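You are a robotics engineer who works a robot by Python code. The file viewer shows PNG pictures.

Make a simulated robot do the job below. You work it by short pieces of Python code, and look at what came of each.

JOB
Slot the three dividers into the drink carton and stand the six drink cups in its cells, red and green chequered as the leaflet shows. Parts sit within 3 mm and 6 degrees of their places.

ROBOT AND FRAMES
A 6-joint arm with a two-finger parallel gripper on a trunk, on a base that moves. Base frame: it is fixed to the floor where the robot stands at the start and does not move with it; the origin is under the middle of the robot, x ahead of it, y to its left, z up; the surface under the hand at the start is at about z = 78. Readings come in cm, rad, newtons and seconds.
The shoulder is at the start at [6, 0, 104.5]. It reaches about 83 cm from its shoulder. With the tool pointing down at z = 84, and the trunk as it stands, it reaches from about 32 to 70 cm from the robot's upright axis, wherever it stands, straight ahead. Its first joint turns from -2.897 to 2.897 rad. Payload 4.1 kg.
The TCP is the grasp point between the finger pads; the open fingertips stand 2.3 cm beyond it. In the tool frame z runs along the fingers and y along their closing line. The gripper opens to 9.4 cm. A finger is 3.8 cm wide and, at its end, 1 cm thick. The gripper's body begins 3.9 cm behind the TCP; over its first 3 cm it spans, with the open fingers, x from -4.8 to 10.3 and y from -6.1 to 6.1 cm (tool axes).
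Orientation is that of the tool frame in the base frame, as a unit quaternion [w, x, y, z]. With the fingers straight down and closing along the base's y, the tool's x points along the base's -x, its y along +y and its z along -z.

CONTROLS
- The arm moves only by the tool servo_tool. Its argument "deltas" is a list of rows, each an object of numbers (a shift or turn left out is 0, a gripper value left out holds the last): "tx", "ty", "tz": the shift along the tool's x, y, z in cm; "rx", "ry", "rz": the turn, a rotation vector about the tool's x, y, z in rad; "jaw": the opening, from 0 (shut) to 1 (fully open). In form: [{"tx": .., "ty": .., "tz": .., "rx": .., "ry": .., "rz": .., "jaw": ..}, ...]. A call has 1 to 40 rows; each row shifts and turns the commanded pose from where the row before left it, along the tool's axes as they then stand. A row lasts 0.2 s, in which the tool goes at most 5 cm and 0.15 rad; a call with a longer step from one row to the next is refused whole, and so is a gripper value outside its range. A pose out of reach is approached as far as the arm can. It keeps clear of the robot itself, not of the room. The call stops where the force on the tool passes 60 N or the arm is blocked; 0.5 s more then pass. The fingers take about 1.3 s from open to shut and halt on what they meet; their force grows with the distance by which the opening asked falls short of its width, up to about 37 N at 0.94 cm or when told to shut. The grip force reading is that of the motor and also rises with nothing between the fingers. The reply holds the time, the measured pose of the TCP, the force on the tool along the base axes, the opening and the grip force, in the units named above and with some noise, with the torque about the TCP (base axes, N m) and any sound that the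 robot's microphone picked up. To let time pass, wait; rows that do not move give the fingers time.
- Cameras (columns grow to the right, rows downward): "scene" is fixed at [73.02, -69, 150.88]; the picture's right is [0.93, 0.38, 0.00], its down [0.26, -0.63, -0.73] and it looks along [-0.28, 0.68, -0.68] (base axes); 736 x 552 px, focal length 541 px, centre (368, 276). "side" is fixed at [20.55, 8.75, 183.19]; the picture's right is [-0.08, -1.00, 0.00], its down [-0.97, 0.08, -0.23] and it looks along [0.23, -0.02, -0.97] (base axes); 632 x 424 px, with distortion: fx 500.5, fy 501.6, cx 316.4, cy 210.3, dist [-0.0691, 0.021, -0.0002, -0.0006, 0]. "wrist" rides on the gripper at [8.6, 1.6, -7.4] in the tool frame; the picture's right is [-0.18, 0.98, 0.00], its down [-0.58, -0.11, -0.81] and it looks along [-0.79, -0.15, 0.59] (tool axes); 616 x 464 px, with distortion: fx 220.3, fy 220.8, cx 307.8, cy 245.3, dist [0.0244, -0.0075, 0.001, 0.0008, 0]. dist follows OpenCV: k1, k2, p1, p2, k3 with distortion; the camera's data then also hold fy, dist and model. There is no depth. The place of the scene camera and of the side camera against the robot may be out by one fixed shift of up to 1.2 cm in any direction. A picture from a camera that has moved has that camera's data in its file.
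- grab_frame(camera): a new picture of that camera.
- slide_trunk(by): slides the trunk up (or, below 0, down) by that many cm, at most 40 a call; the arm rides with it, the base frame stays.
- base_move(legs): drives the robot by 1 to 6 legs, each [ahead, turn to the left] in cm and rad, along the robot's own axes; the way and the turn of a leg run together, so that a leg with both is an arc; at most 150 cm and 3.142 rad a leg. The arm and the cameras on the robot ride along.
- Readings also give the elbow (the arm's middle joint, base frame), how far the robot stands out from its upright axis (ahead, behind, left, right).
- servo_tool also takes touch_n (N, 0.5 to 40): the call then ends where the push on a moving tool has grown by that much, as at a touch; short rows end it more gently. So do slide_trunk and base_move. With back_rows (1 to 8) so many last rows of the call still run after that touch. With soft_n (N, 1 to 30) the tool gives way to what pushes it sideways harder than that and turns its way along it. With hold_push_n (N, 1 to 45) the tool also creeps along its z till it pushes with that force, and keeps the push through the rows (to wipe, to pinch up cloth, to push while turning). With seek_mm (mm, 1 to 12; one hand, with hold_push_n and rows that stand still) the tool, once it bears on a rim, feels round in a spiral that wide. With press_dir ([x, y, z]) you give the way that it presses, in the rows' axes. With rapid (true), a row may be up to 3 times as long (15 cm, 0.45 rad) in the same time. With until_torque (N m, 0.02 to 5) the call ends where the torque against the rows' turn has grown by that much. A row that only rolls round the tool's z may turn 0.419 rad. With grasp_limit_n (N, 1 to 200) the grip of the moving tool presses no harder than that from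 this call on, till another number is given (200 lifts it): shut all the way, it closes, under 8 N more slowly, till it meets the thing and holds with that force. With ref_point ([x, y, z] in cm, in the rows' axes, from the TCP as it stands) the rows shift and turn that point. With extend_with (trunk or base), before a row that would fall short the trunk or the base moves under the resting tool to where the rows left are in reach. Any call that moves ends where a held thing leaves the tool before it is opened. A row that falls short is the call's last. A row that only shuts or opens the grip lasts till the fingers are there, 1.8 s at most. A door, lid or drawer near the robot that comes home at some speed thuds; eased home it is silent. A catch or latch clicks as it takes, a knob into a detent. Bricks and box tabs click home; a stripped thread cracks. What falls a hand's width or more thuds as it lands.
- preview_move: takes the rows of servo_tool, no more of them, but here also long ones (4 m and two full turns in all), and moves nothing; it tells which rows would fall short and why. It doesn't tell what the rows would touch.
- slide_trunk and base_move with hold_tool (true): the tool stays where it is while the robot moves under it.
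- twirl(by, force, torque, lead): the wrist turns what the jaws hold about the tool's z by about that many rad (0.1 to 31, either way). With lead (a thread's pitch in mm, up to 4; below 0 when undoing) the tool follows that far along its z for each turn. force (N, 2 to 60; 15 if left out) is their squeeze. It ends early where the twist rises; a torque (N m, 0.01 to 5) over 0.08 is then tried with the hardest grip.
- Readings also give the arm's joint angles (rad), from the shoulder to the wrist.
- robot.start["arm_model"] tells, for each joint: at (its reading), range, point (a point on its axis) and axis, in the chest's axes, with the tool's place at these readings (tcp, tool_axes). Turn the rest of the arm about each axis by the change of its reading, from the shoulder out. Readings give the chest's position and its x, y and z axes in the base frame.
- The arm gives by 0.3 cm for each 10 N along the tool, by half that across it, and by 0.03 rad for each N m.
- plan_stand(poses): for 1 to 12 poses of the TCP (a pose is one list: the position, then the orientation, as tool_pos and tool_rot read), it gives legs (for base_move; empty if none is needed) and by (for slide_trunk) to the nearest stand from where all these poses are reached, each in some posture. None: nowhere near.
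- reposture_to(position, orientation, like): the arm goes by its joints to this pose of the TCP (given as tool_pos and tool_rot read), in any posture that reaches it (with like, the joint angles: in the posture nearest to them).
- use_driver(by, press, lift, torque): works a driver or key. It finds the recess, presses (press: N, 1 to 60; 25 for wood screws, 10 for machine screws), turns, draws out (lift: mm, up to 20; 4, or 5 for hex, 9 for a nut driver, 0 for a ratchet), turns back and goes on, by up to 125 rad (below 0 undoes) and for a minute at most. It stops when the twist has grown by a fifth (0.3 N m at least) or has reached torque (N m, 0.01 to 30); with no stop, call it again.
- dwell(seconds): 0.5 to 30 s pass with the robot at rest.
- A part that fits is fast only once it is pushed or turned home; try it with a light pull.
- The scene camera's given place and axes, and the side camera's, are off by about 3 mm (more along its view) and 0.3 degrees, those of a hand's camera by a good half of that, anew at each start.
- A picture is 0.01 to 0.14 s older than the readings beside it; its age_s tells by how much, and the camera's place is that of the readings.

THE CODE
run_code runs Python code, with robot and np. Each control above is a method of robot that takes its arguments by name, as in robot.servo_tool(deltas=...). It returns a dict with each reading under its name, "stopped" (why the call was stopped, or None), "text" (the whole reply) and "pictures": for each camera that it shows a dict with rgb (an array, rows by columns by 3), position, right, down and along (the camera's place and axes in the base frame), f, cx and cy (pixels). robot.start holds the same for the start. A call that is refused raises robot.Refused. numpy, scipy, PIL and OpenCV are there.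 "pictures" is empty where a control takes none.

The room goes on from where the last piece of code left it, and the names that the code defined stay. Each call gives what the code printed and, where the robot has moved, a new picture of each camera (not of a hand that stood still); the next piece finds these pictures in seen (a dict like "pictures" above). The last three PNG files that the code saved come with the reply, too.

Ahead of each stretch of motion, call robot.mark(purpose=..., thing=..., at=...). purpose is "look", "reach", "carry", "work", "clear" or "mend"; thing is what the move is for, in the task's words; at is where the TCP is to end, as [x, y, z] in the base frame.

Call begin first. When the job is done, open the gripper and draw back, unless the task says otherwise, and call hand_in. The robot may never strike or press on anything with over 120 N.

Request:
begin()

```text
The code runs in /workdir/runs/start0.
time_s: 0.0
tool_pos: [36.54, -22.71, 105.97]
tool_rot: [0.0, 0.0, 1.0, 0.001]
force: [-0.2, -0.2, 0.1]
wrist_torque: [0.0, 0.0, -0.01]
finger_gap: 9.43
finger_force: 0.1
joint angles: [0.639, 0.084, 0.0, 1.946, 0.0, 1.114, -0.639]
elbow: [11.02, -3.81, 135.34]
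trunk travel left (down, up): [-47.5, 11.5]
robot x, y, heading: [-0.25, -0.04, -0.001]
stands out: [41.8, 25.5, 27.4, 28.8]
chest position: [-0.14, 0.02, 104.51]
chest axes: [[1.0, 0.0, 0.0], [0.0, 1.0, 0.0], [0.0, 0.0, 1.0]]
at 0 s; pictures: scene, wrist, side
```

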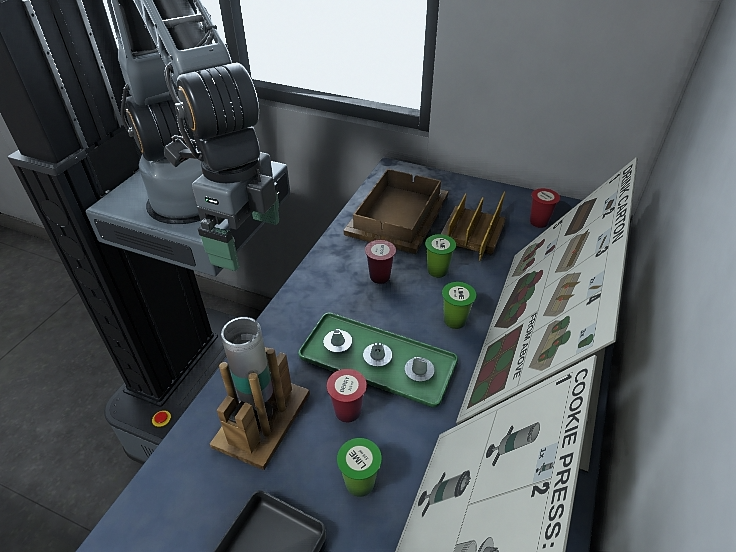

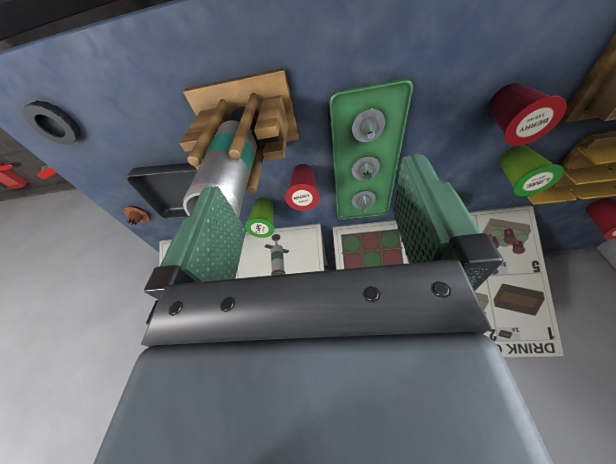

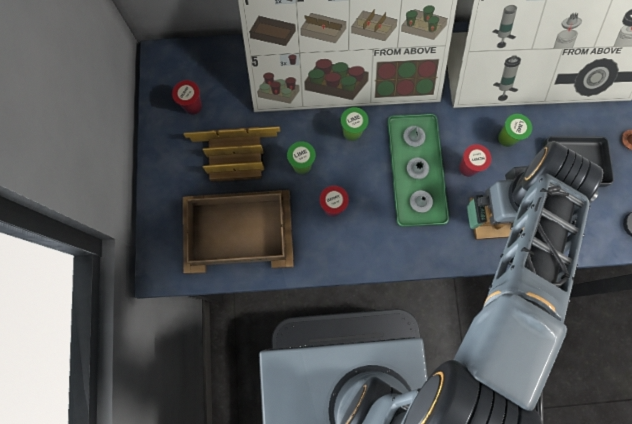

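```python
from PIL import Image
import cv2, os, json
print(robot.start.keys())
for k,v in robot.start.items():
    if k!='pictures': print(k, v)
P=robot.start['pictures']
for k,v in P.items():
    print(k,{a:b for a,b in v.items() if a!='rgb'})
def crop(img,box,s,name):
    im=Image.fromarray(img).crop(box)
    im=im.resize((im.width*s,im.height*s),Image.LANCZOS)
    im.save(name)
crop(P['side']['rgb'],(230,0,470,120),6,'a.png')
crop(P['side']['rgb'],(160,70,390,290),5,'b.png')
crop(P['scene']['rgb'],(330,150,580,340),5,'c.png')
```

```text
dict_keys(['stopped', 'text', 'time_s', 'tool_pos', 'tool_rot', 'force', 'wrist_torque', 'finger_gap', 'finger_force', 'joint angles', 'elbow', 'trunk travel left (down, up)', 'robot x, y, heading', 'stands out', 'chest position', 'chest axes', 'pictures', 'arm_model'])
stopped None
text time_s: 0.0
tool_pos: [36.54, -22.71, 105.97]
tool_rot: [0.0, 0.0, 1.0, 0.001]
force: [-0.2, -0.2, 0.1]
wrist_torque: [0.0, 0.0, -0.01]
finger_gap: 9.43
finger_force: 0.1
joint angles: [0.639, 0.084, 0.0, 1.946, 0.0, 1.114, -0.639]
elbow: [11.02, -3.81, 135.34]
trunk travel left (down, up): [-47.5, 11.5]
robot x, y, heading: [-0.25, -0.04, -0.001]
stands out: [41.8, 25.5, 27.4, 28.8]
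chest position: [-0.14, 0.02, 104.51]
chest axes: [[1.0, 0.0, 0.0], [0.0, 1.0, 0.0], [0.0, 0.0, 1.0]]
time_s 0.0
tool_pos [36.54, -22.71, 105.97]
tool_rot [0.0, 0.0, 1.0, 0.001]
force [-0.2, -0.2, 0.1]
wrist_torque [0.0, 0.0, -0.01]
finger_gap 9.43
finger_force 0.1
joint angles [0.639, 0.084, 0.0, 1.946, 0.0, 1.114, -0.639]
elbow [11.02, -3.81, 135.34]
trunk travel left (down, up) [-47.5, 11.5]
robot x, y, heading [-0.25, -0.04, -0.001]
stands out [41.8, 25.5, 27.4, 28.8]
chest position [-0.14, 0.02, 104.51]
chest axes [[1.0, 0.0, 0.0], [0.0, 1.0, 0.0], [0.0, 0.0, 1.0]]
arm_model {'at': [0.63949, 0.0836, 0.0, 1.94534, 0.0, 1.11282, -0.63966], 'range': [[-2.86234, 2.86234], [-1.46608, 2.05949], [0.0, 0.0], [0.03491, 2.56563], [-2.86234, 2.86234], [-2.00713, 2.00713], [-3.00197, 3.00197]], 'point': [[6.0, 0.0, -16.08], [6.0, 0.0, 0.01], [6.63, -0.47, 9.34], [10.99, -3.71, 30.81], [20.03, -10.44, 29.29], [36.52, -22.7, 19.16], [36.52, -22.7, 12.16]], 'axis': [[0.0, 0.0, -1.0], [0.5968, 0.8024, 0.0], [0.0, 0.0, 0.0], [0.5968, 0.8024, 0.0], [0.7197, -0.5353, -0.4422], [0.5968, 0.8024, -0.0001], [-0.0001, 0.0, -1.0]], 'slides': [False, False, False, False, False, False, False], 'tcp': [36.52, -22.7, 1.46], 'tool_axes': [[-1.0, -0.0001, 0.0001], [-0.0001, 1.0, 0.0], [-0.0001, 0.0, -1.0]]}
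scene {'position': array([ 73.02, -69.  , 150.88]), 'right': array([0.9263, 0.3768, 0.    ]), 'down': array([ 0.2567, -0.6311, -0.732 ]), 'along': array([-0.2758,  0.678 , -0.6813]), 'f': 540.8, 'cx': 368.0, 'cy': 276.0, 'age_s': 0.069}
wrist {'position': array([ 27.89, -21.08, 113.41]), 'right': array([1.834e-01, 9.830e-01, 7.000e-04]), 'down': array([ 0.5817, -0.1091,  0.8061]), 'along': array([ 0.7925, -0.1475, -0.5917]), 'f': 220.3, 'cx': 307.8, 'cy': 245.3, 'fy': 220.8, 'dist': array([ 0.0244, -0.0075,  0.001 ,  0.0008,  0.    ]), 'model': 'radial', 'age_s': 0.031}
side {'position': array([ 20.55,   8.75, 183.19]), 'right': array([-0.0784, -0.9969,  0.    ]), 'down': array([-0.9691,  0.0762, -0.2348]), 'along': array([ 0.234 , -0.0184, -0.9721]), 'f': 500.5, 'cx': 316.4, 'cy': 210.3, 'fy': 501.6, 'dist': array([-0.0691,  0.021 , -0.0002, -0.0006,  0.    ]), 'model': 'radial', 'age_s': 0.056}
at 0 s; pictures: a.png, b.png, c.png
```

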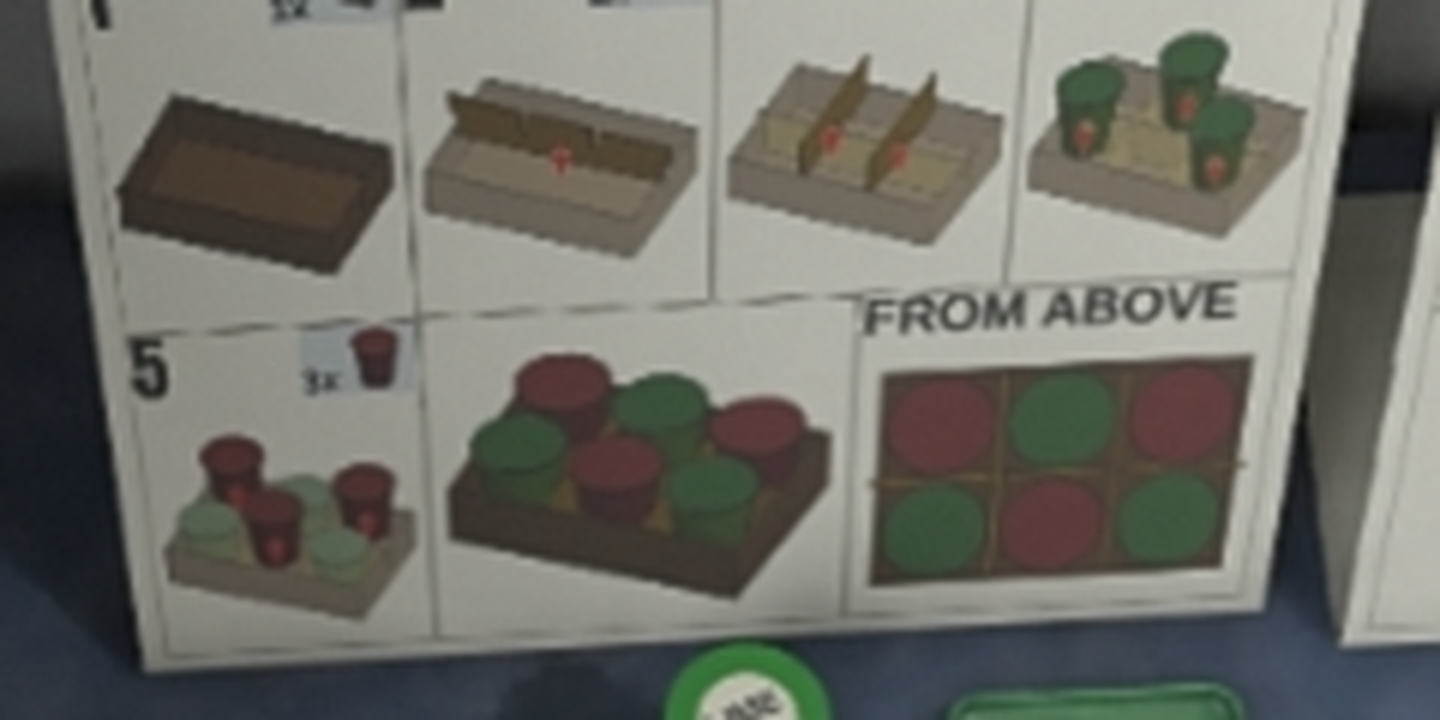

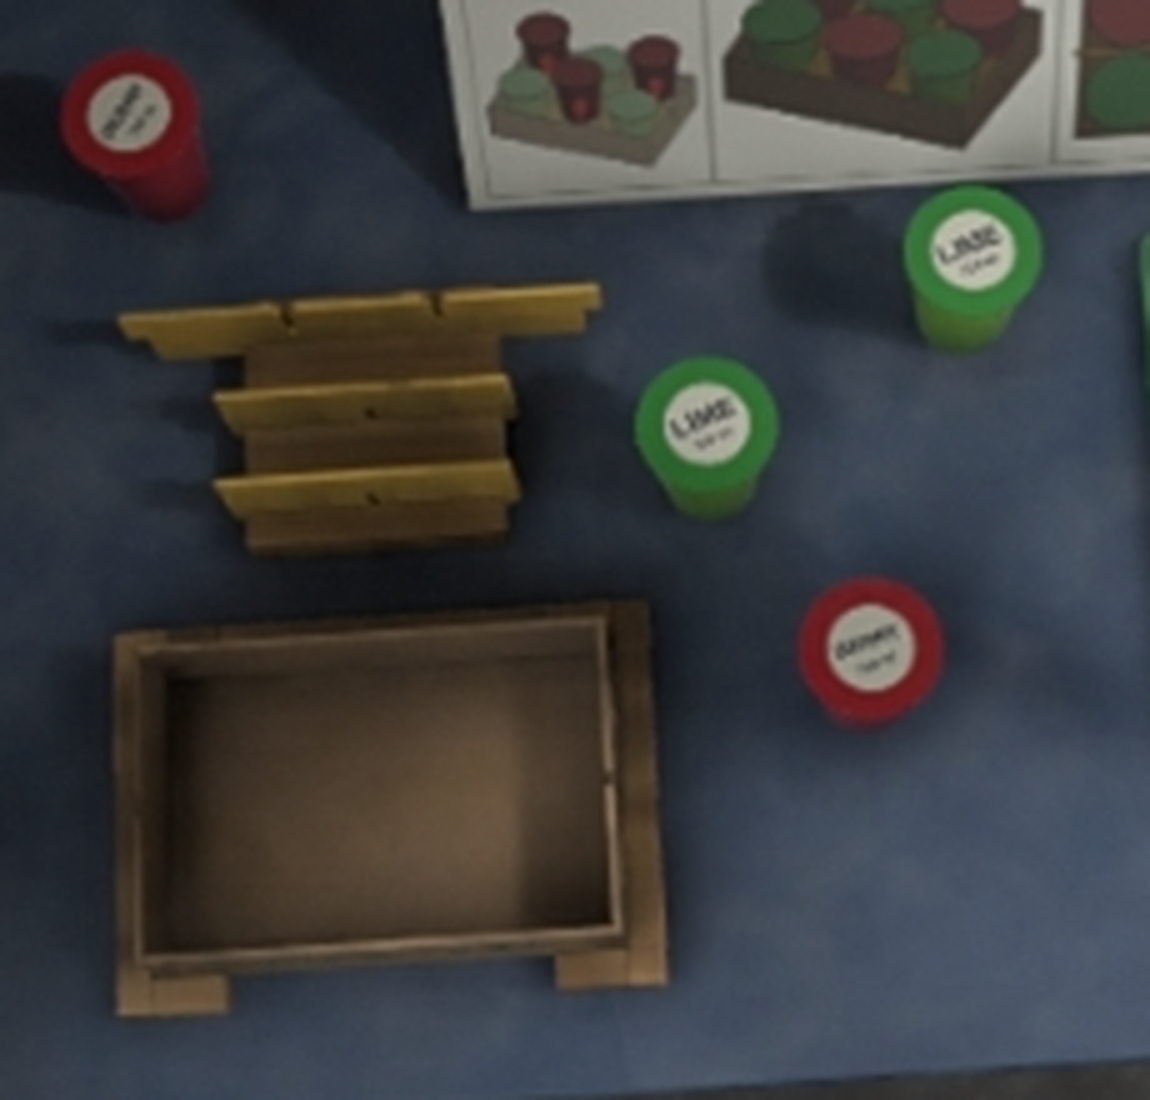

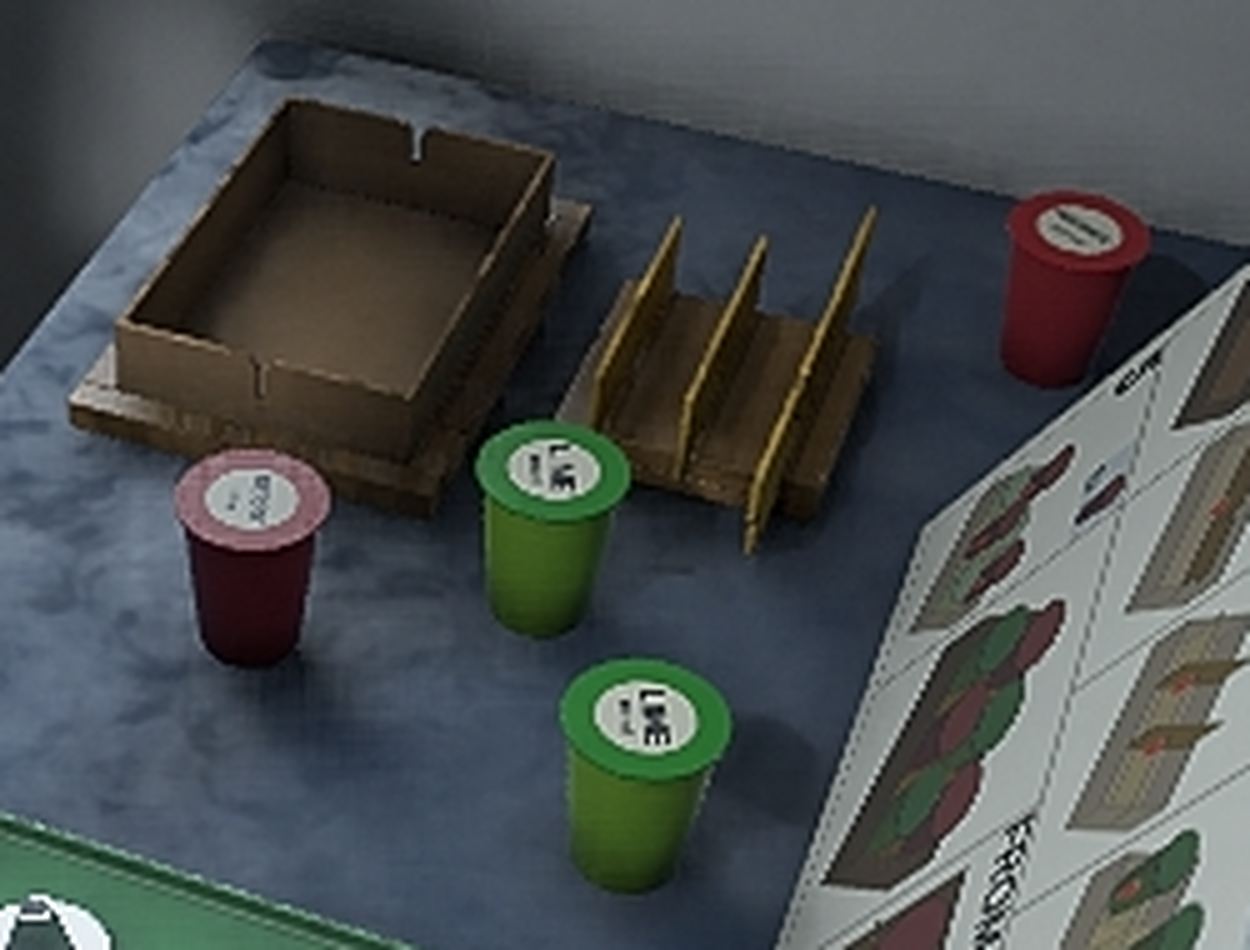

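```python
import time
def avg(cam,n=12):
    fr=[]
    for i in range(n):
        r=robot.grab_frame(camera=cam)
        p=r['pictures'][cam]
        fr.append(p['rgb'].astype(np.float32))
    q=dict(p); q['rgb']=np.clip(np.mean(fr,0),0,255).astype(np.uint8); q['fl']=np.mean(fr,0)
    return q,r
S0,r=avg('scene'); D0,r=avg('side'); W0,r=avg('wrist',4)
print(r['text'])
def proj(c,X):
    X=np.atleast_2d(np.array(X,float))-c['position']
    x=X@c['right']; y=X@c['down']; z=X@c['along']
    x=x/z;y=y/z
    if 'dist' in c:
        k1,k2,p1,p2,k3=c['dist']; r2=x*x+y*y
        d=1+k1*r2+k2*r2*r2+k3*r2**3
        x,y=x*d+2*p1*x*y+p2*(r2+2*x*x), y*d+p1*(r2+2*y*y)+2*p2*x*y
    return np.stack([c['f']*x+c['cx'],c.get('fy',c['f'])*y+c['cy']],1)
def ray(c,u,v):
    x=(u-c['cx'])/c['f']; y=(v-c['cy'])/c.get('fy',c['f'])
    if 'dist' in c:
        k1,k2,p1,p2,k3=c['dist']; x0,y0=x,y
        for i in range(30):
            r2=x*x+y*y; d=1+k1*r2+k2*r2*r2+k3*r2**3
            x,y=(x0-(2*p1*x*y+p2*(r2+2*x*x)))/d,(y0-(p1*(r2+2*y*y)+2*p2*x*y))/d
    d=x*c['right']+y*c['down']+c['along']
    return d/np.linalg.norm(d)
def onz(c,u,v,z):
    d=ray(c,u,v); t=(z-c['position'][2])/d[2]; return c['position']+t*d
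def tri(obs):
    A=np.zeros((3,3));b=np.zeros(3)
    for c,u,v in obs:
        d=ray(c,u,v);M=np.eye(3)-np.outer(d,d);A+=M;b+=M@c['position']
    X=np.linalg.solve(A,b)
    return X,[np.linalg.norm(np.cross(X-c['position'],ray(c,u,v))) for c,u,v in obs]
src=np.float32([[636,157],[616,341],[457,422],[514,255]])
H=cv2.getPerspectiveTransform(src,np.float32([[50,50],[1250,50],[1250,900],[50,900]]))
Image.fromarray(cv2.warpPerspective(S0['rgb'],H,(1300,950),flags=cv2.INTER_CUBIC)).save('a.png')
def gam(img,g=0.6): return (255*(img/255.)**g).astype(np.uint8)
crop(gam(D0['rgb']),(170,115,310,285),8,'b.png')
crop(gam(S0['rgb']),(335,160,515,270),8,'c.png')
```

```text
taken
at 0 s; pictures: a.png, b.png, c.png
```

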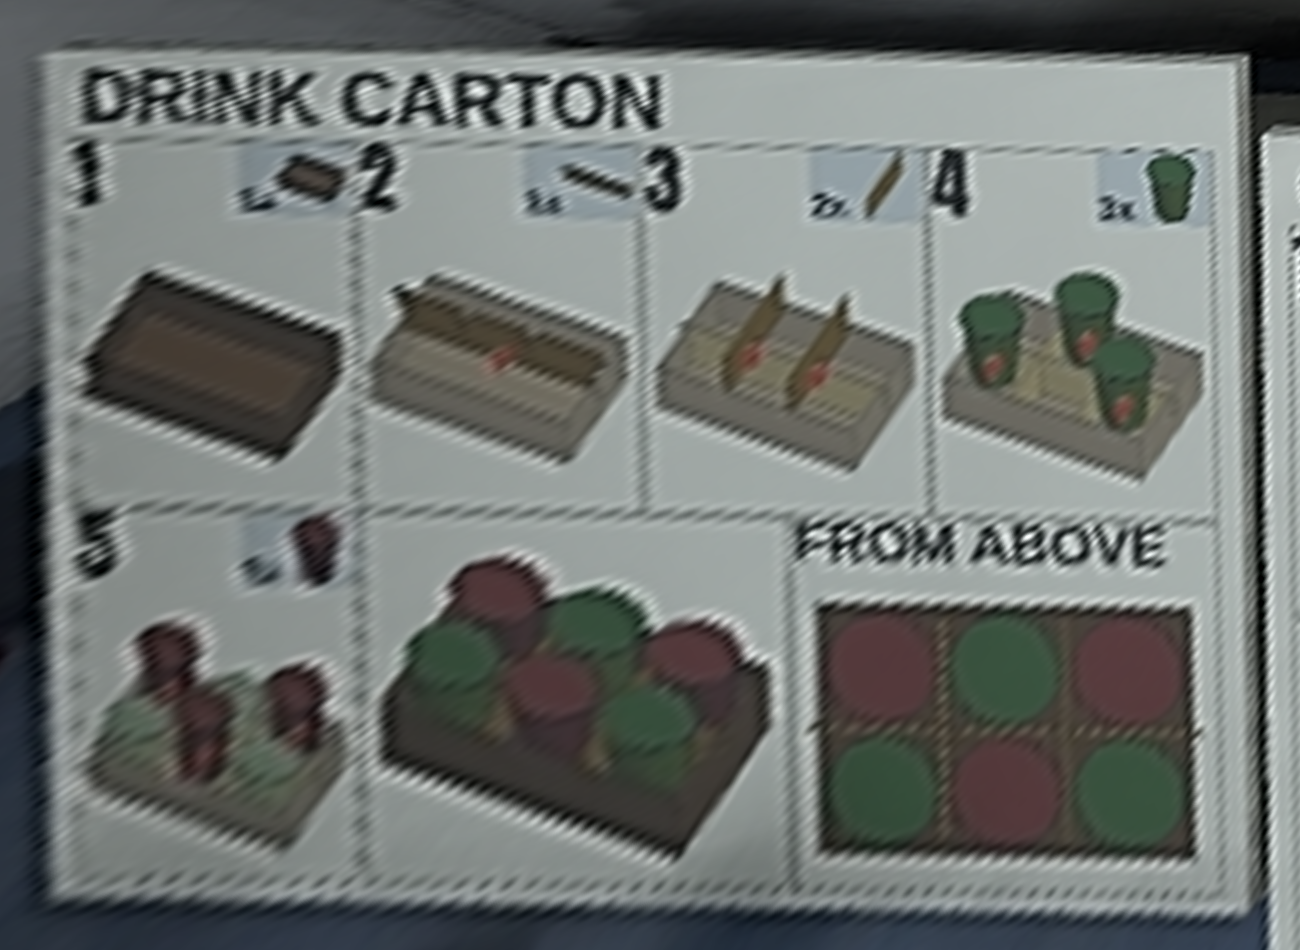

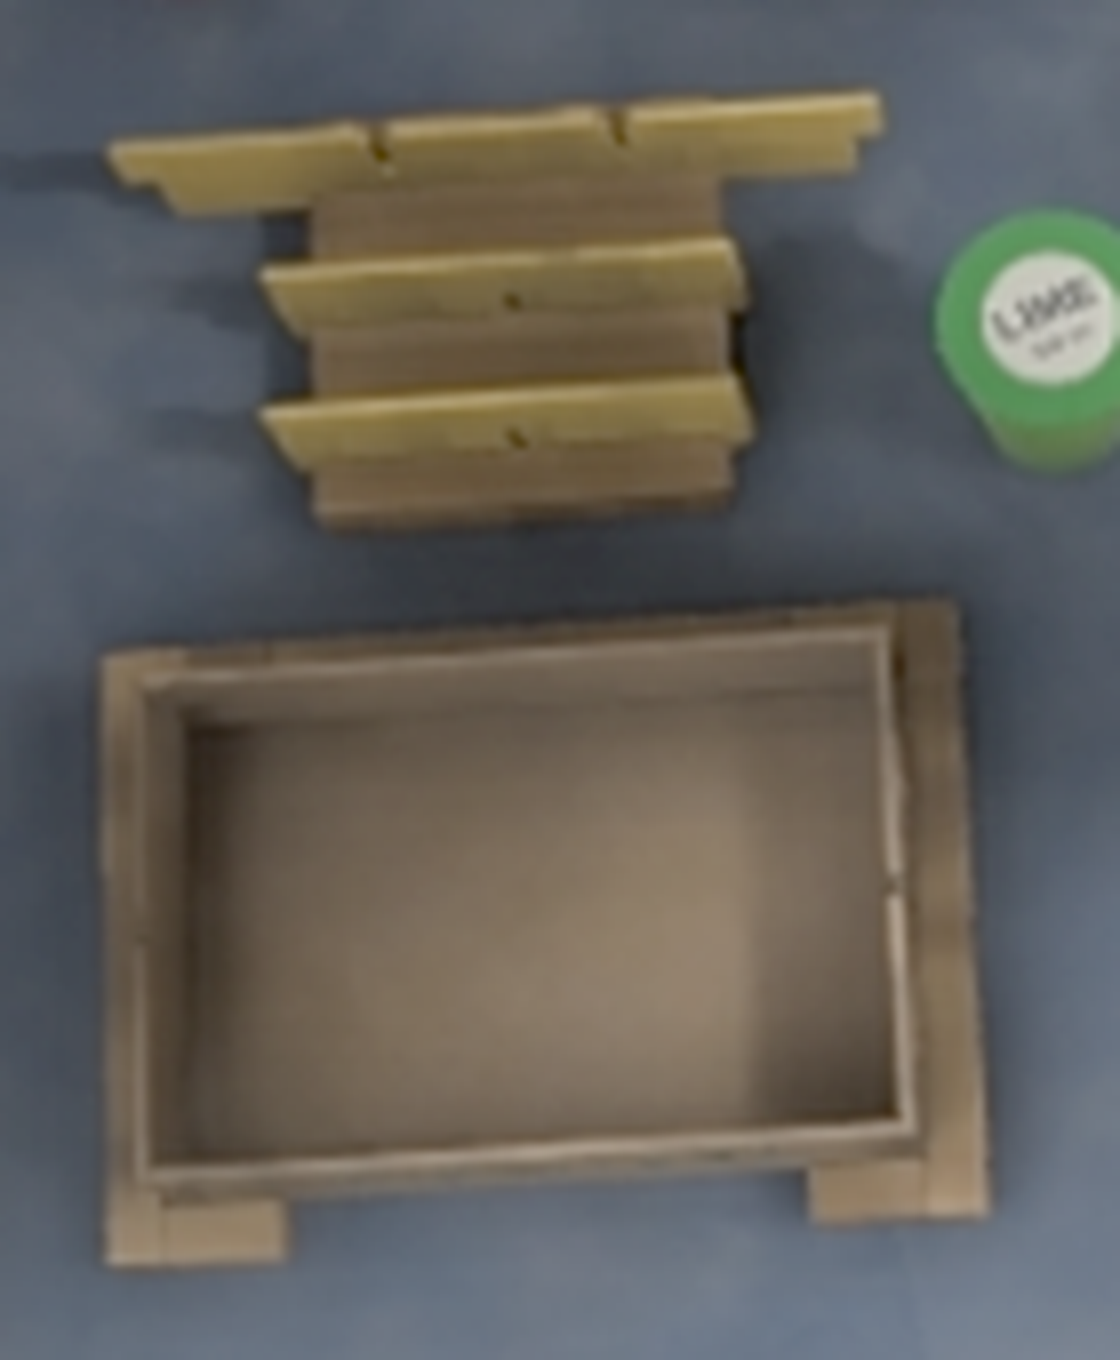

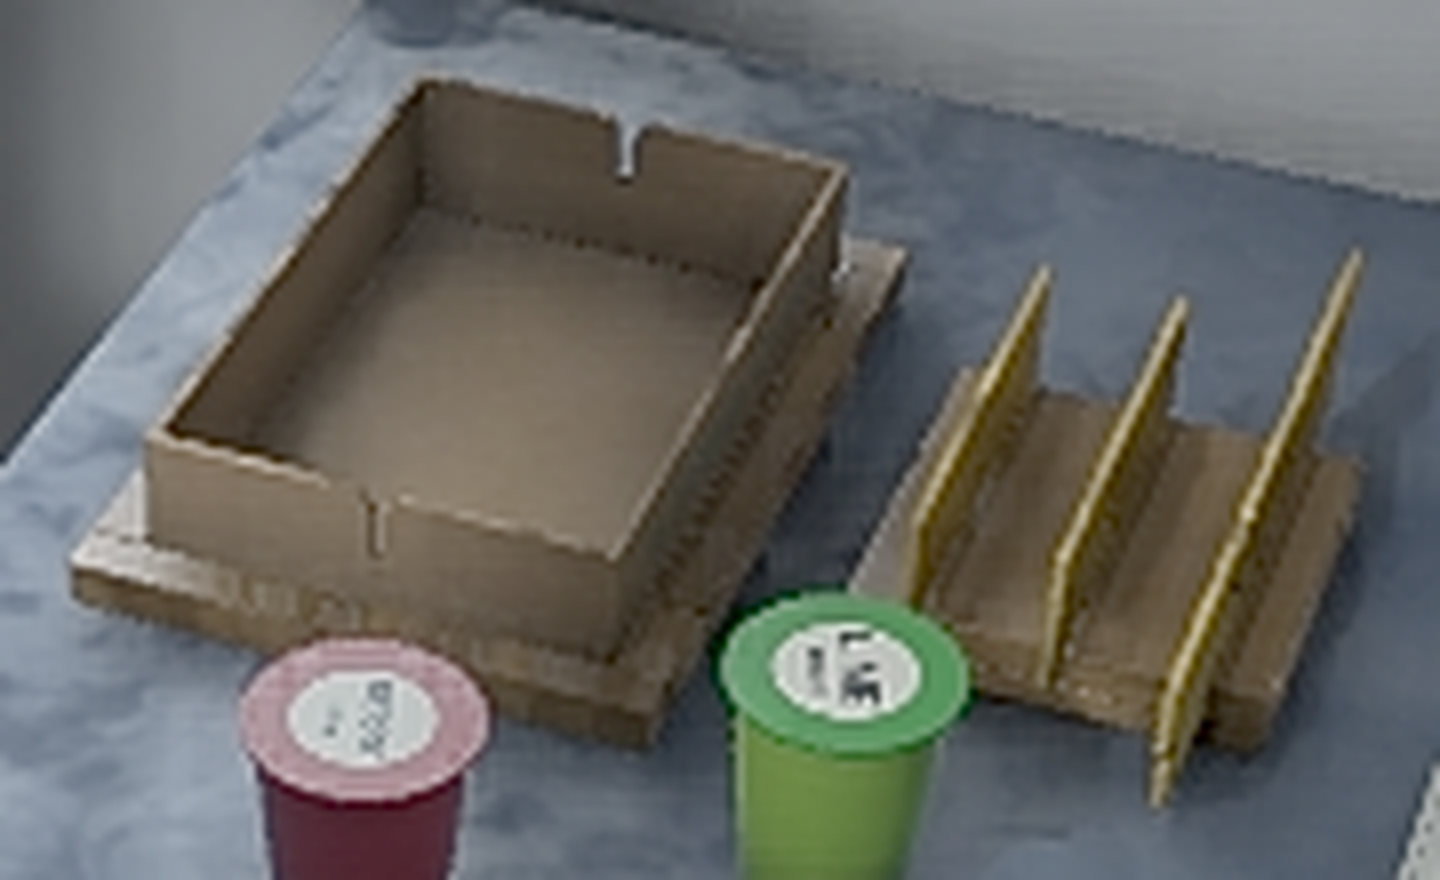

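```python
np.set_printoptions(precision=2,suppress=True,linewidth=150)
sd=lambda X,Y:(D0,170+X/8,115+Y/8)
sc=lambda X,Y:(S0,335+X/8,160+Y/8)
pts={'c_fl':((140,680),(848,163)),'c_fr':((888,627),(618,560)),'c_nr':((912,1128),(148,435)),'c_nl':((140,1178),(422,78)),
'L_l':((108,148),(1358,250)),'L_r':((878,95),(1160,745)),'m_l':((262,274),(1182,298)),'m_r':((730,243),(1060,565)),'n_l':((262,413),(1045,265)),'n_r':((736,378),(922,525)),
'slot_r':((893,885),(378,497)),'slot_l':((142,938),(630,122)),'jig_nr':((990,1212),(70,562)),'jig_fr':((957,600),(660,712)),'jig_fl':((103,655),(908,250))}
T={}
for k,(a,b) in pts.items():
    X,e=tri([sd(*a),sc(*b)]);T[k]=X;print(k,X,np.array(e))
# cups: white label centroid
def label(c,u,v,r=11):
    im=c['fl']; x0,y0=int(u-r-4),int(v-r-4); sub=im[y0:y0+2*r+9,x0:x0+2*r+9]
    big=cv2.resize(sub,None,fx=8,fy=8,interpolation=cv2.INTER_CUBIC)
    sat=(big.max(2)-big.min(2))/(big.max(2)+1)
    m=((sat<0.22)&(big.min(2)>0.6*np.percentile(big.min(2),95))).astype(np.uint8)
    n,l,st,ce=cv2.connectedComponentsWithStats(m)
    best=max(range(1,n),key=lambda i: st[i,4]/(1+np.hypot(*(ce[i]-np.array(big.shape[:2])/2))/20))
    cs,_=cv2.findContours((l==best).astype(np.uint8),cv2.RETR_EXTERNAL,cv2.CHAIN_APPROX_NONE)
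    h=cv2.convexHull(max(cs,key=len)); M=cv2.moments(h)
    return x0+(M['m10']/M['m00']+.5)/8, y0+(M['m01']/M['m00']+.5)/8, M['m00']/64
cups={'R_far':((186,92),(545,196)),'G_rack':((301,155),(440,243)),'G_leaf':((354,120),(459,293)),'R_near':((334,199),(380,250)),'R_right':((478,157),(347,384)),'G_right':((518,125),(359,457))}
for k,(a,b) in cups.items():
    la=label(D0,*a);lb=label(S0,*b,r=14)
    X,e=tri([(D0,*la[:2]),(S0,*lb[:2])]);T[k]=X;print(k,np.array(la),np.array(lb),X,np.array(e))
crop(gam(S0['rgb']),(200,300,480,510),5,'a.png')
crop(gam(W0['rgb']),(420,30,616,260),5,'b.png')
```

```text
c_fl [48.97 33.34 83.57] [0.18 0.18]
c_fr [48.79 13.92 83.5 ] [0.1 0.1]
c_nr [35.79 14.15 83.6 ] [0.15 0.15]
c_nl [36.07 33.67 83.15] [0.14 0.14]
L_l [63.36 33.76 84.11] [0.02 0.02]
L_r [63.36 13.13 82.88] [0.33 0.33]
m_l [59.46 29.72 84.11] [0.02 0.02]
m_r [59.34 17.36 84.  ] [0.01 0.01]
n_l [55.63 29.82 84.12] [0.05 0.05]
n_r [55.65 17.43 84.09] [0.09 0.09]
slot_r [42.12 14.27 83.3 ] [0.18 0.18]
slot_l [42.35 33.56 83.18] [0.28 0.28]
jig_nr [34.07 12.52 80.07] [0.24 0.24]
jig_fr [50.48 12.29 80.25] [0.28 0.28]
jig_fl [50.67 35.16 79.98] [0.09 0.09]
R_far [185.81  92.68 160.76] [545.93 195.99 114.61] [71.98 32.75 85.75] [0.02 0.02]
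G_rack [301.36 154.78 204.69] [440.73 243.92 170.91] [55.99  9.1  85.81] [0.07 0.07]
G_leaf [354.63 120.05 193.72] [459.2  293.51 225.61] [62.73 -2.59 85.92] [0.04 0.04]
R_near [334.2  199.58 203.03] [380.74 247.95 290.74] [45.99  3.27 86.16] [0.18 0.18]
R_right [477.55 157.59 185.59] [346.64 384.9  377.2 ] [ 52.55 -27.11  86.04] [0.09 0.09]
G_right [518.78 126.53 190.12] [359.31 458.19 514.23] [ 58.7  -37.    86.14] [0.08 0.08]
at 0 s; pictures: a.png, b.png
```

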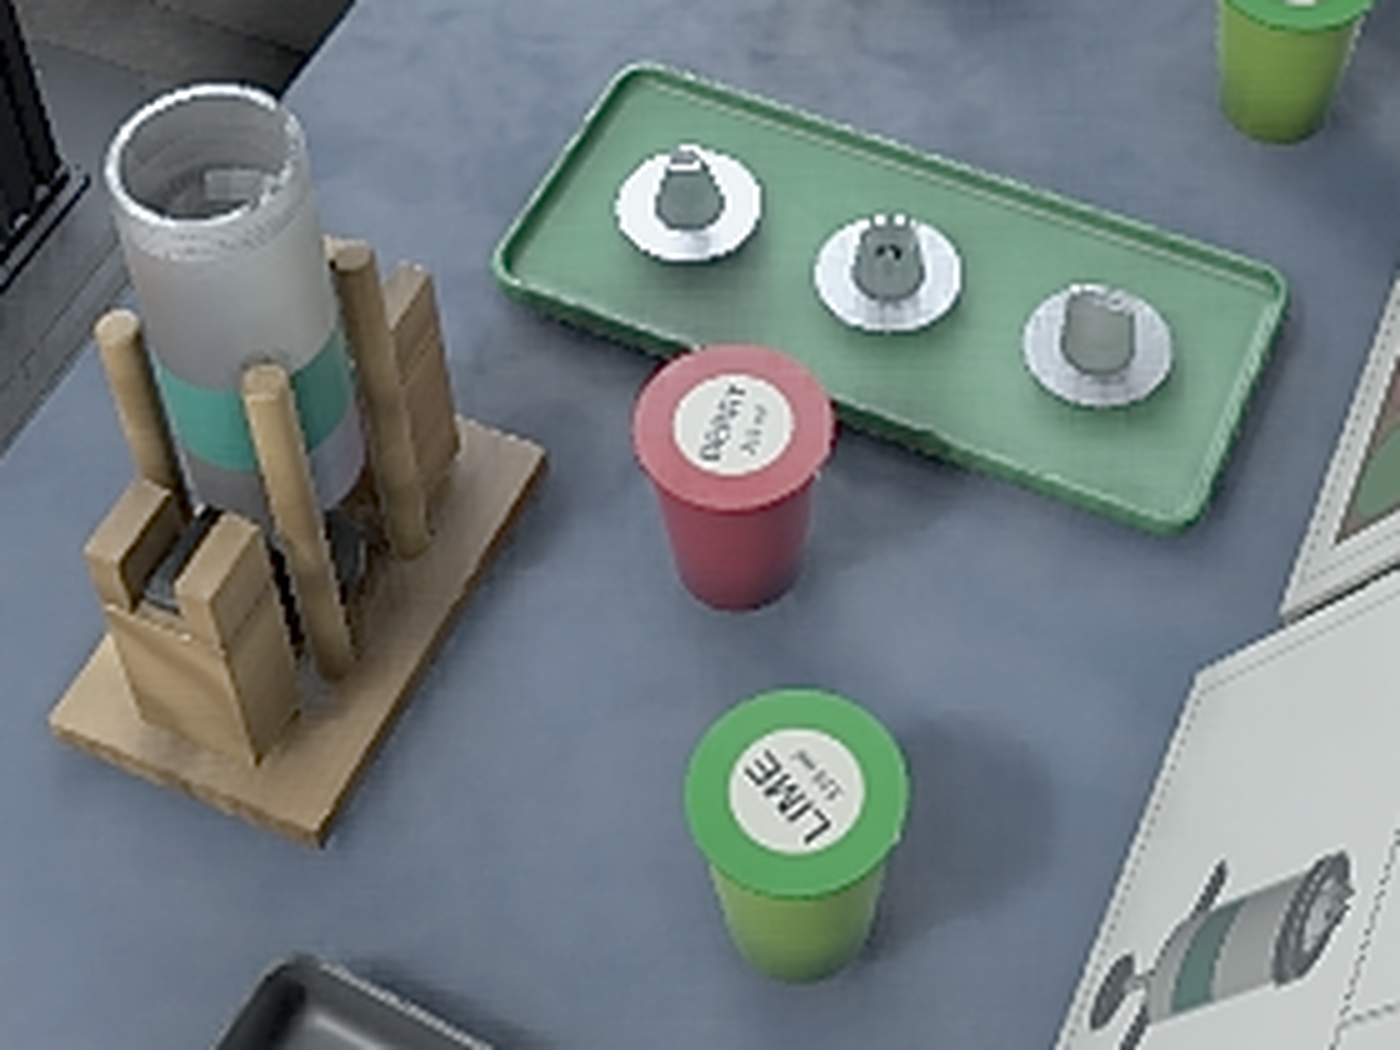

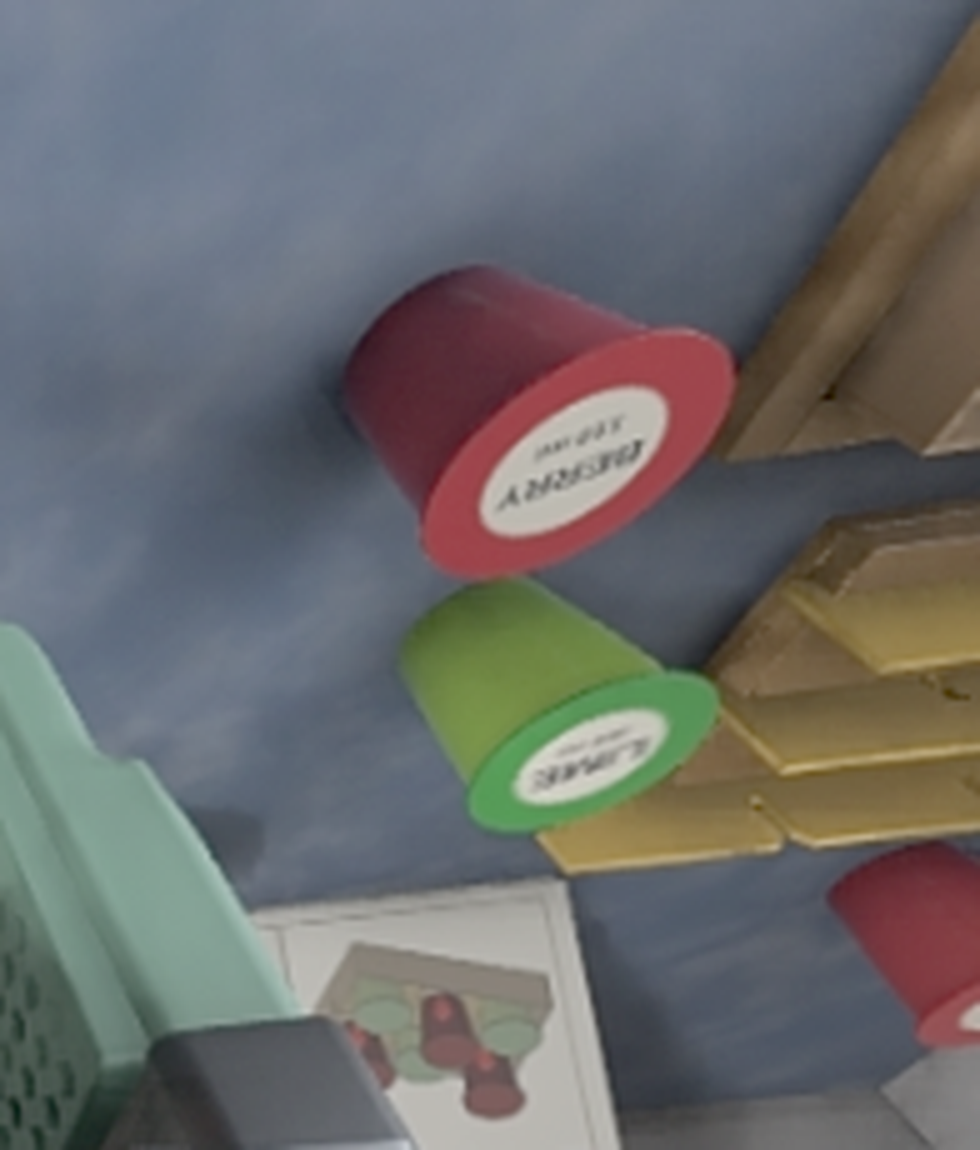

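```python
crop(gam(S0['rgb']),(180,140,310,290),8,'a.png')
crop(gam(W0['rgb']),(130,130,520,370),4,'b.png')
crop(gam(D0['rgb']),(450,160,550,260),10,'c.png')
for k,uv in {'R_near':(535,122),'G_rack':(538,181),'R_right':(301,197),'G_right':(260,229)}.items():
    print(k,proj(W0,T[k]),np.array(label(W0,*uv,r=18 if k in('R_near','G_rack') else 8)))
```

```text
R_near [[535.64 127.52]] [534.78 122.35 613.16]
G_rack [[536.76 184.95]] [538.18 181.36 318.14]
R_right [[299.21 202.72]] [302.3  197.93 230.23]
G_right [[256.33 233.35]] [259.7  228.51 149.11]
at 0 s; pictures: a.png, b.png, c.png
```

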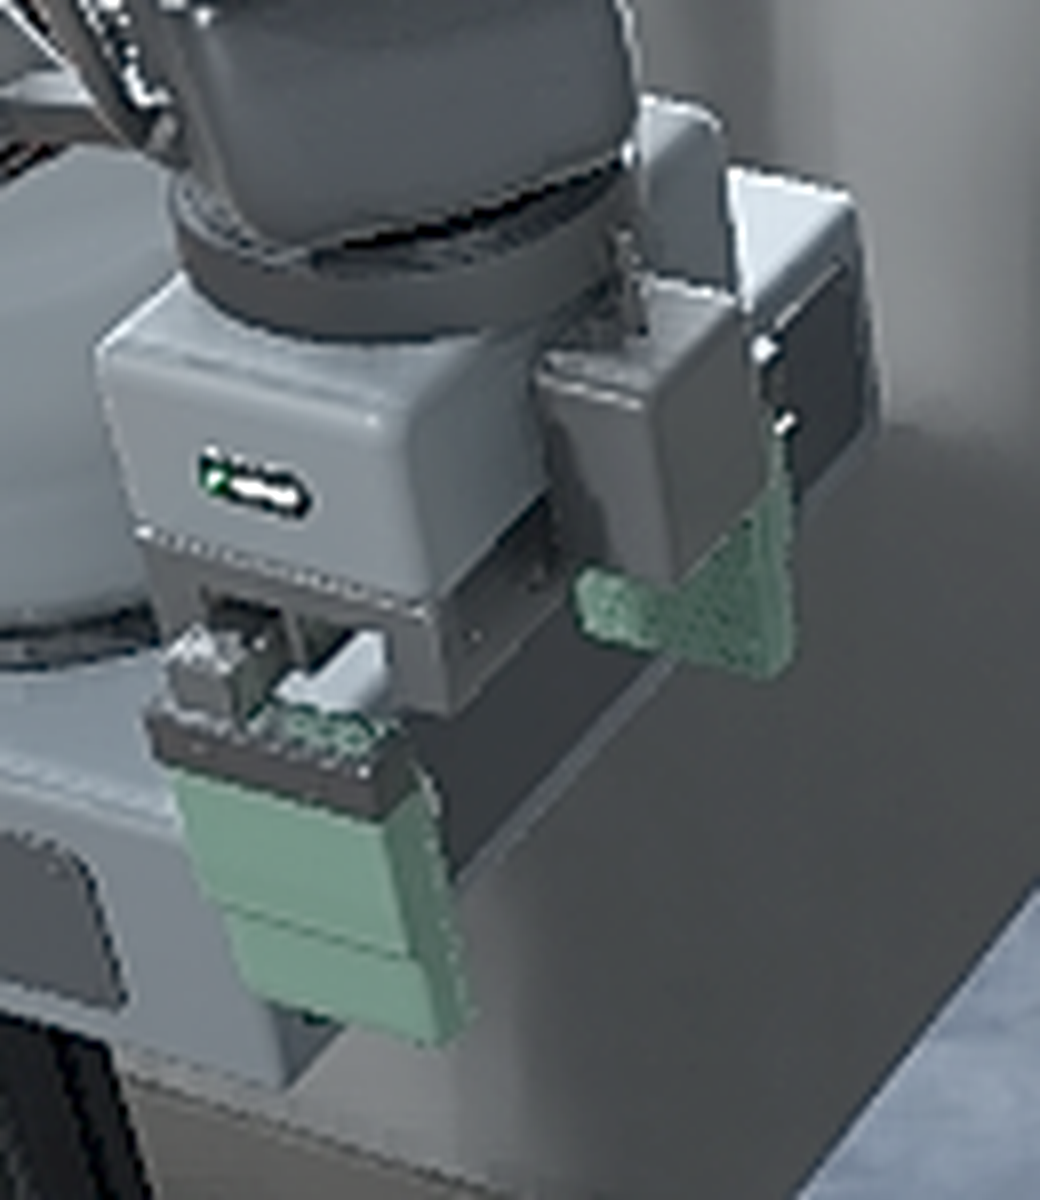

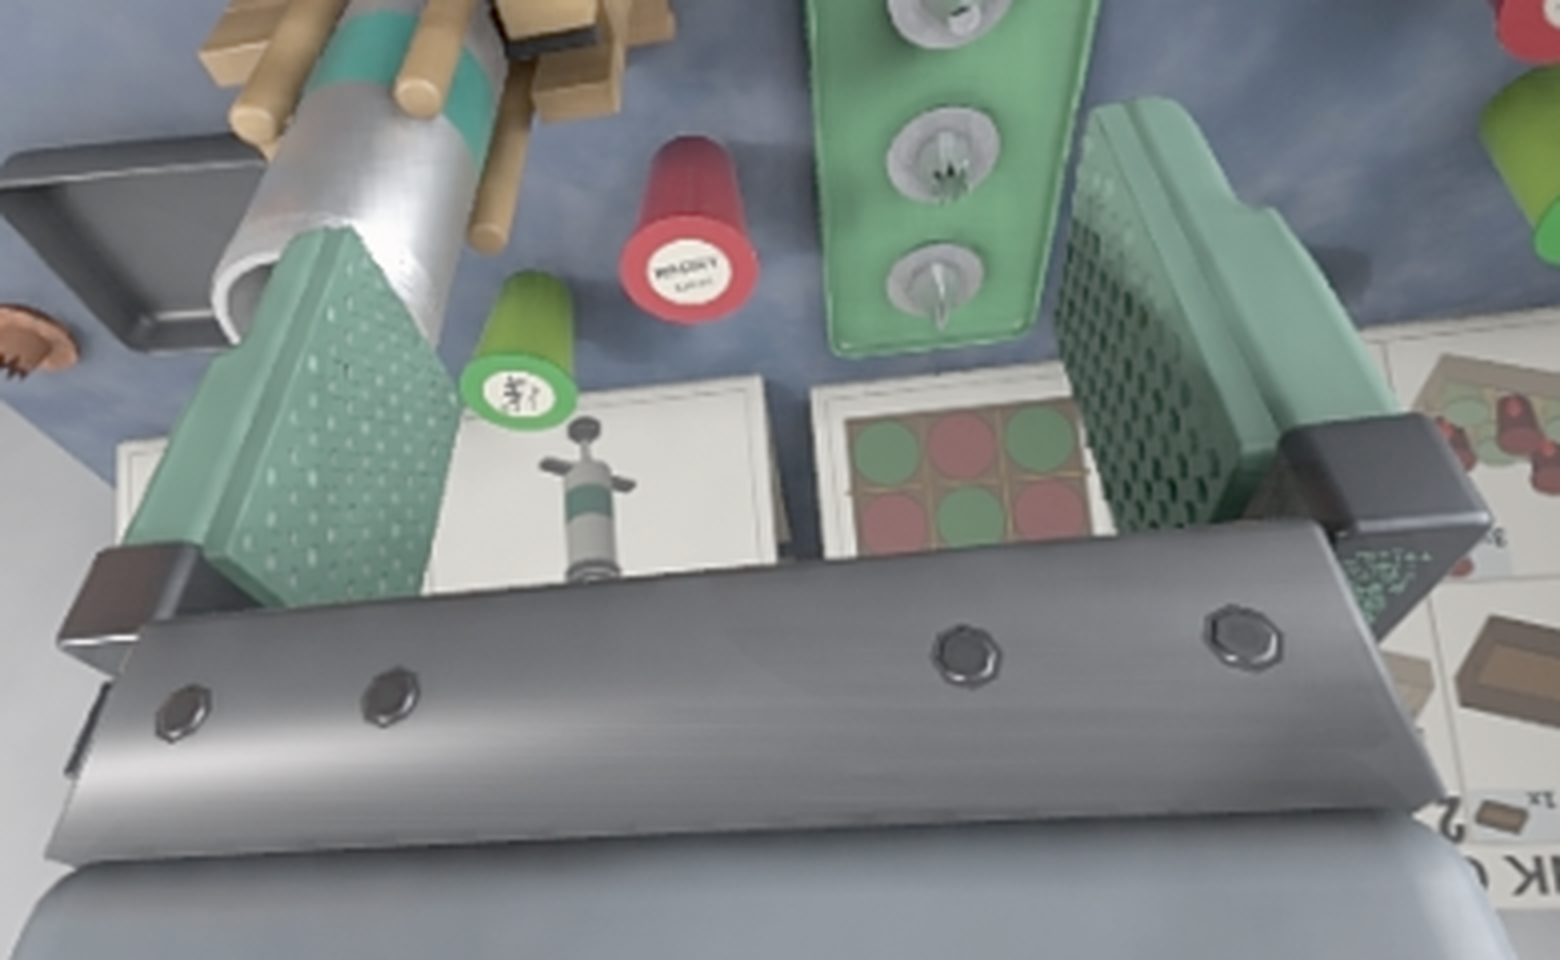

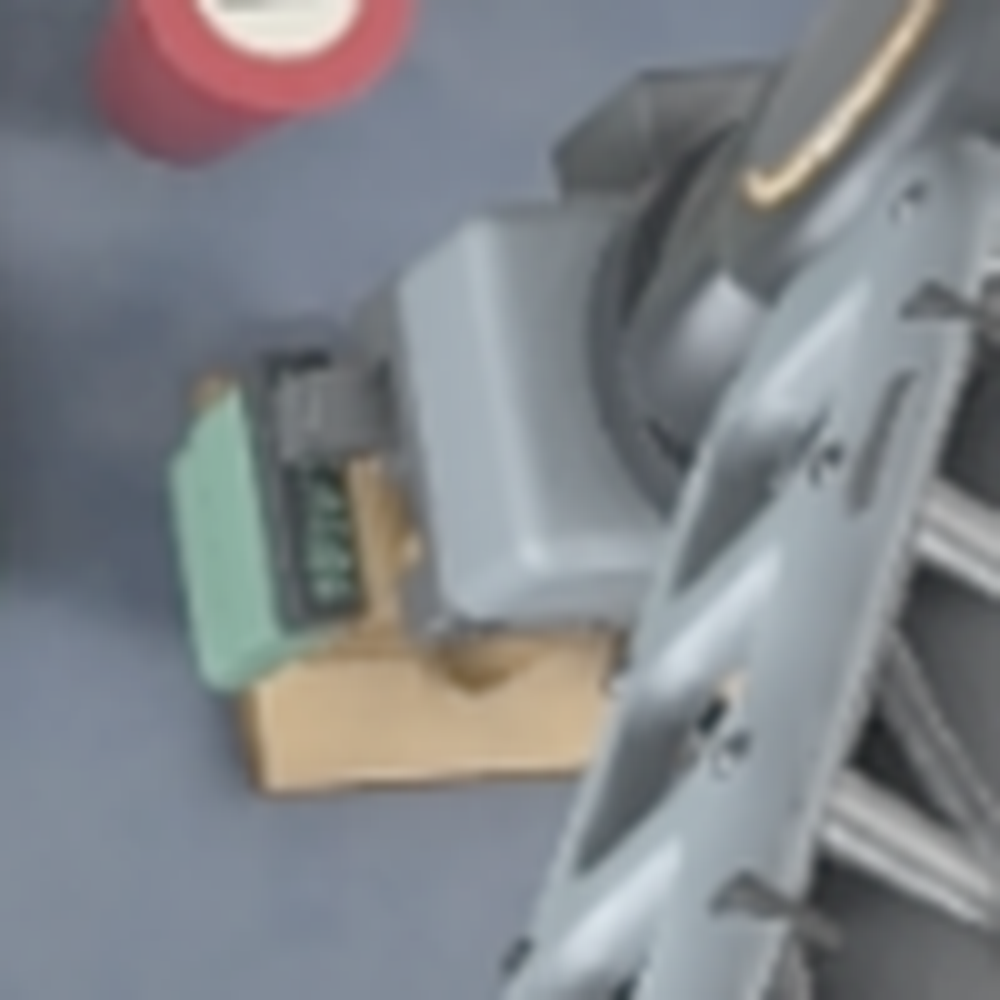

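```python
from scipy.optimize import least_squares
from scipy.spatial.transform import Rotation as Ro
obsW={'R_near':(534.78,122.35),'G_rack':(538.18,181.36),'R_right':(302.3,197.93),'G_right':(259.7,228.51)}
f=lambda s:np.concatenate([proj(W0,T[k]+s)[0]-np.array(v) for k,v in obsW.items()])
r=least_squares(f,[0,0,0]);print(r.x,r.fun); sh=r.x
# finger tip corners in scene
for X in ([36.54+1.9,-22.71-4.7-1,103.67],[36.54-1.9,-22.71-4.7-1,103.67],[36.54+1.9,-22.71+4.7,103.67]):
    print((proj(S0,np.array(X)-sh)[0]-[180,140])*8,(proj(S0,np.array(X))[0]-[180,140])*8)
# lid radius & cup bottom from scene picture (5x crop at 200,300)
g=lambda X,Y:(200+X/5,300+Y/5)
for k,pp in {'G_right':[(686,792),(910,792),(797,688),(797,897)],'R_right':[(633,425),(837,425),(735,344),(735,508)]}.items():
    print(k,[round(np.linalg.norm(onz(S0,*g(*p),T[k][2])-T[k]),2) for p in pp])
for z in (78,78.3,78.6,79):
    print(z,[np.round(onz(S0,*g(*p),z)-T['G_right'],2) for p in [(800,982),(738,950),(864,945)]])
# press top, table edge, base front, wall
print('press',tri([(S0,*g(207,153)),(dict(W0,position=W0['position']-sh),130+285/4,130+295/4)]))
print('table edge',onz(D0,136,296,78.5),onz(D0,480,275,78.5),onz(D0,139,42,78.5))
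print('leaflet',onz(D0,254,112,78.5),onz(D0,441,102,78.5),onz(D0,455,107,78.5))
print('base front',onz(D0,345,313,15),onz(D0,345,313,25),'chest',onz(D0,340,344,88.4))
def quat(R):
    q=Ro.from_matrix(R).as_quat(); return [q[3],q[0],q[1],q[2]]
def Rq(q): return Ro.from_quat([q[1],q[2],q[3],q[0]]).as_matrix()
R0=np.diag([-1.,1,-1])
def Rt(yaw,tilt=0):
    # yaw about base z (deg), tilt>0 lifts the camera side (tool +x)
    return Ro.from_euler('z',yaw,degrees=True).as_matrix()@R0@Ro.from_euler('y',tilt,degrees=True).as_matrix()
print(Rt(0,30))
poses=[list(T[k]+sh+[0,0,.5])+quat(R0) for k in cups]+[[39.5,17.5,86]+quat(R0),[39.5,17.5,98]+quat(R0),list(T['R_far']+sh+[0,0,12])+quat(R0)]
print(robot.plan_stand(poses=[[float(x) for x in p] for p in poses]))
```

```text
[-0.    0.53 -0.99] [ 1.02  0.29 -1.32 -1.09  0.13  0.27 -0.11  0.62]
[ 429.53 1067.77] [ 457.91 1092.04]
[ 225.83 1007.12] [ 256.8  1031.92]
[755.57 692.24] [776.9  719.37]
G_right [np.float64(2.77), np.float64(3.01), np.float64(2.97), np.float64(2.85)]
R_right [np.float64(2.81), np.float64(3.09), np.float64(2.91), np.float64(2.83)]
78 [array([ 0.56, -1.11, -8.14]), array([-1.38, -0.92, -8.14]), array([ 1.8 ,  0.53, -8.14])]
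78.3 [array([ 0.62, -1.24, -7.84]), array([-1.32, -1.05, -7.84]), array([ 1.86,  0.39, -7.84])]
78.6 [array([ 0.68, -1.36, -7.54]), array([-1.25, -1.18, -7.54]), array([ 1.91,  0.26, -7.54])]
79 [array([ 0.75, -1.53, -7.14]), array([-1.17, -1.35, -7.14]), array([ 1.98,  0.08, -7.14])]
press (array([ 40.59, -33.46,  99.18]), [np.float64(0.6758060894164554), np.float64(0.675806089416446)])
table edge [30.39 45.73 78.5 ] [ 29.11 -26.47  78.5 ] [90.06 45.63 78.5 ]
leaflet [69.66 19.07 78.5 ] [ 68.87 -23.66  78.5 ] [ 67.41 -26.7   78.5 ]
base front [25.57 -1.13 15.  ] [25.27 -0.54 25.  ] chest [17.86  4.6  88.4 ]
[[-0.87  0.   -0.5 ]
 [ 0.    1.    0.  ]
 [ 0.5   0.   -0.87]]
{'stopped': None, 'text': 'legs: None\nby: None', 'legs': None, 'by': None, 'pictures': {}}
at 0 s; pictures: scene, wrist, side
```

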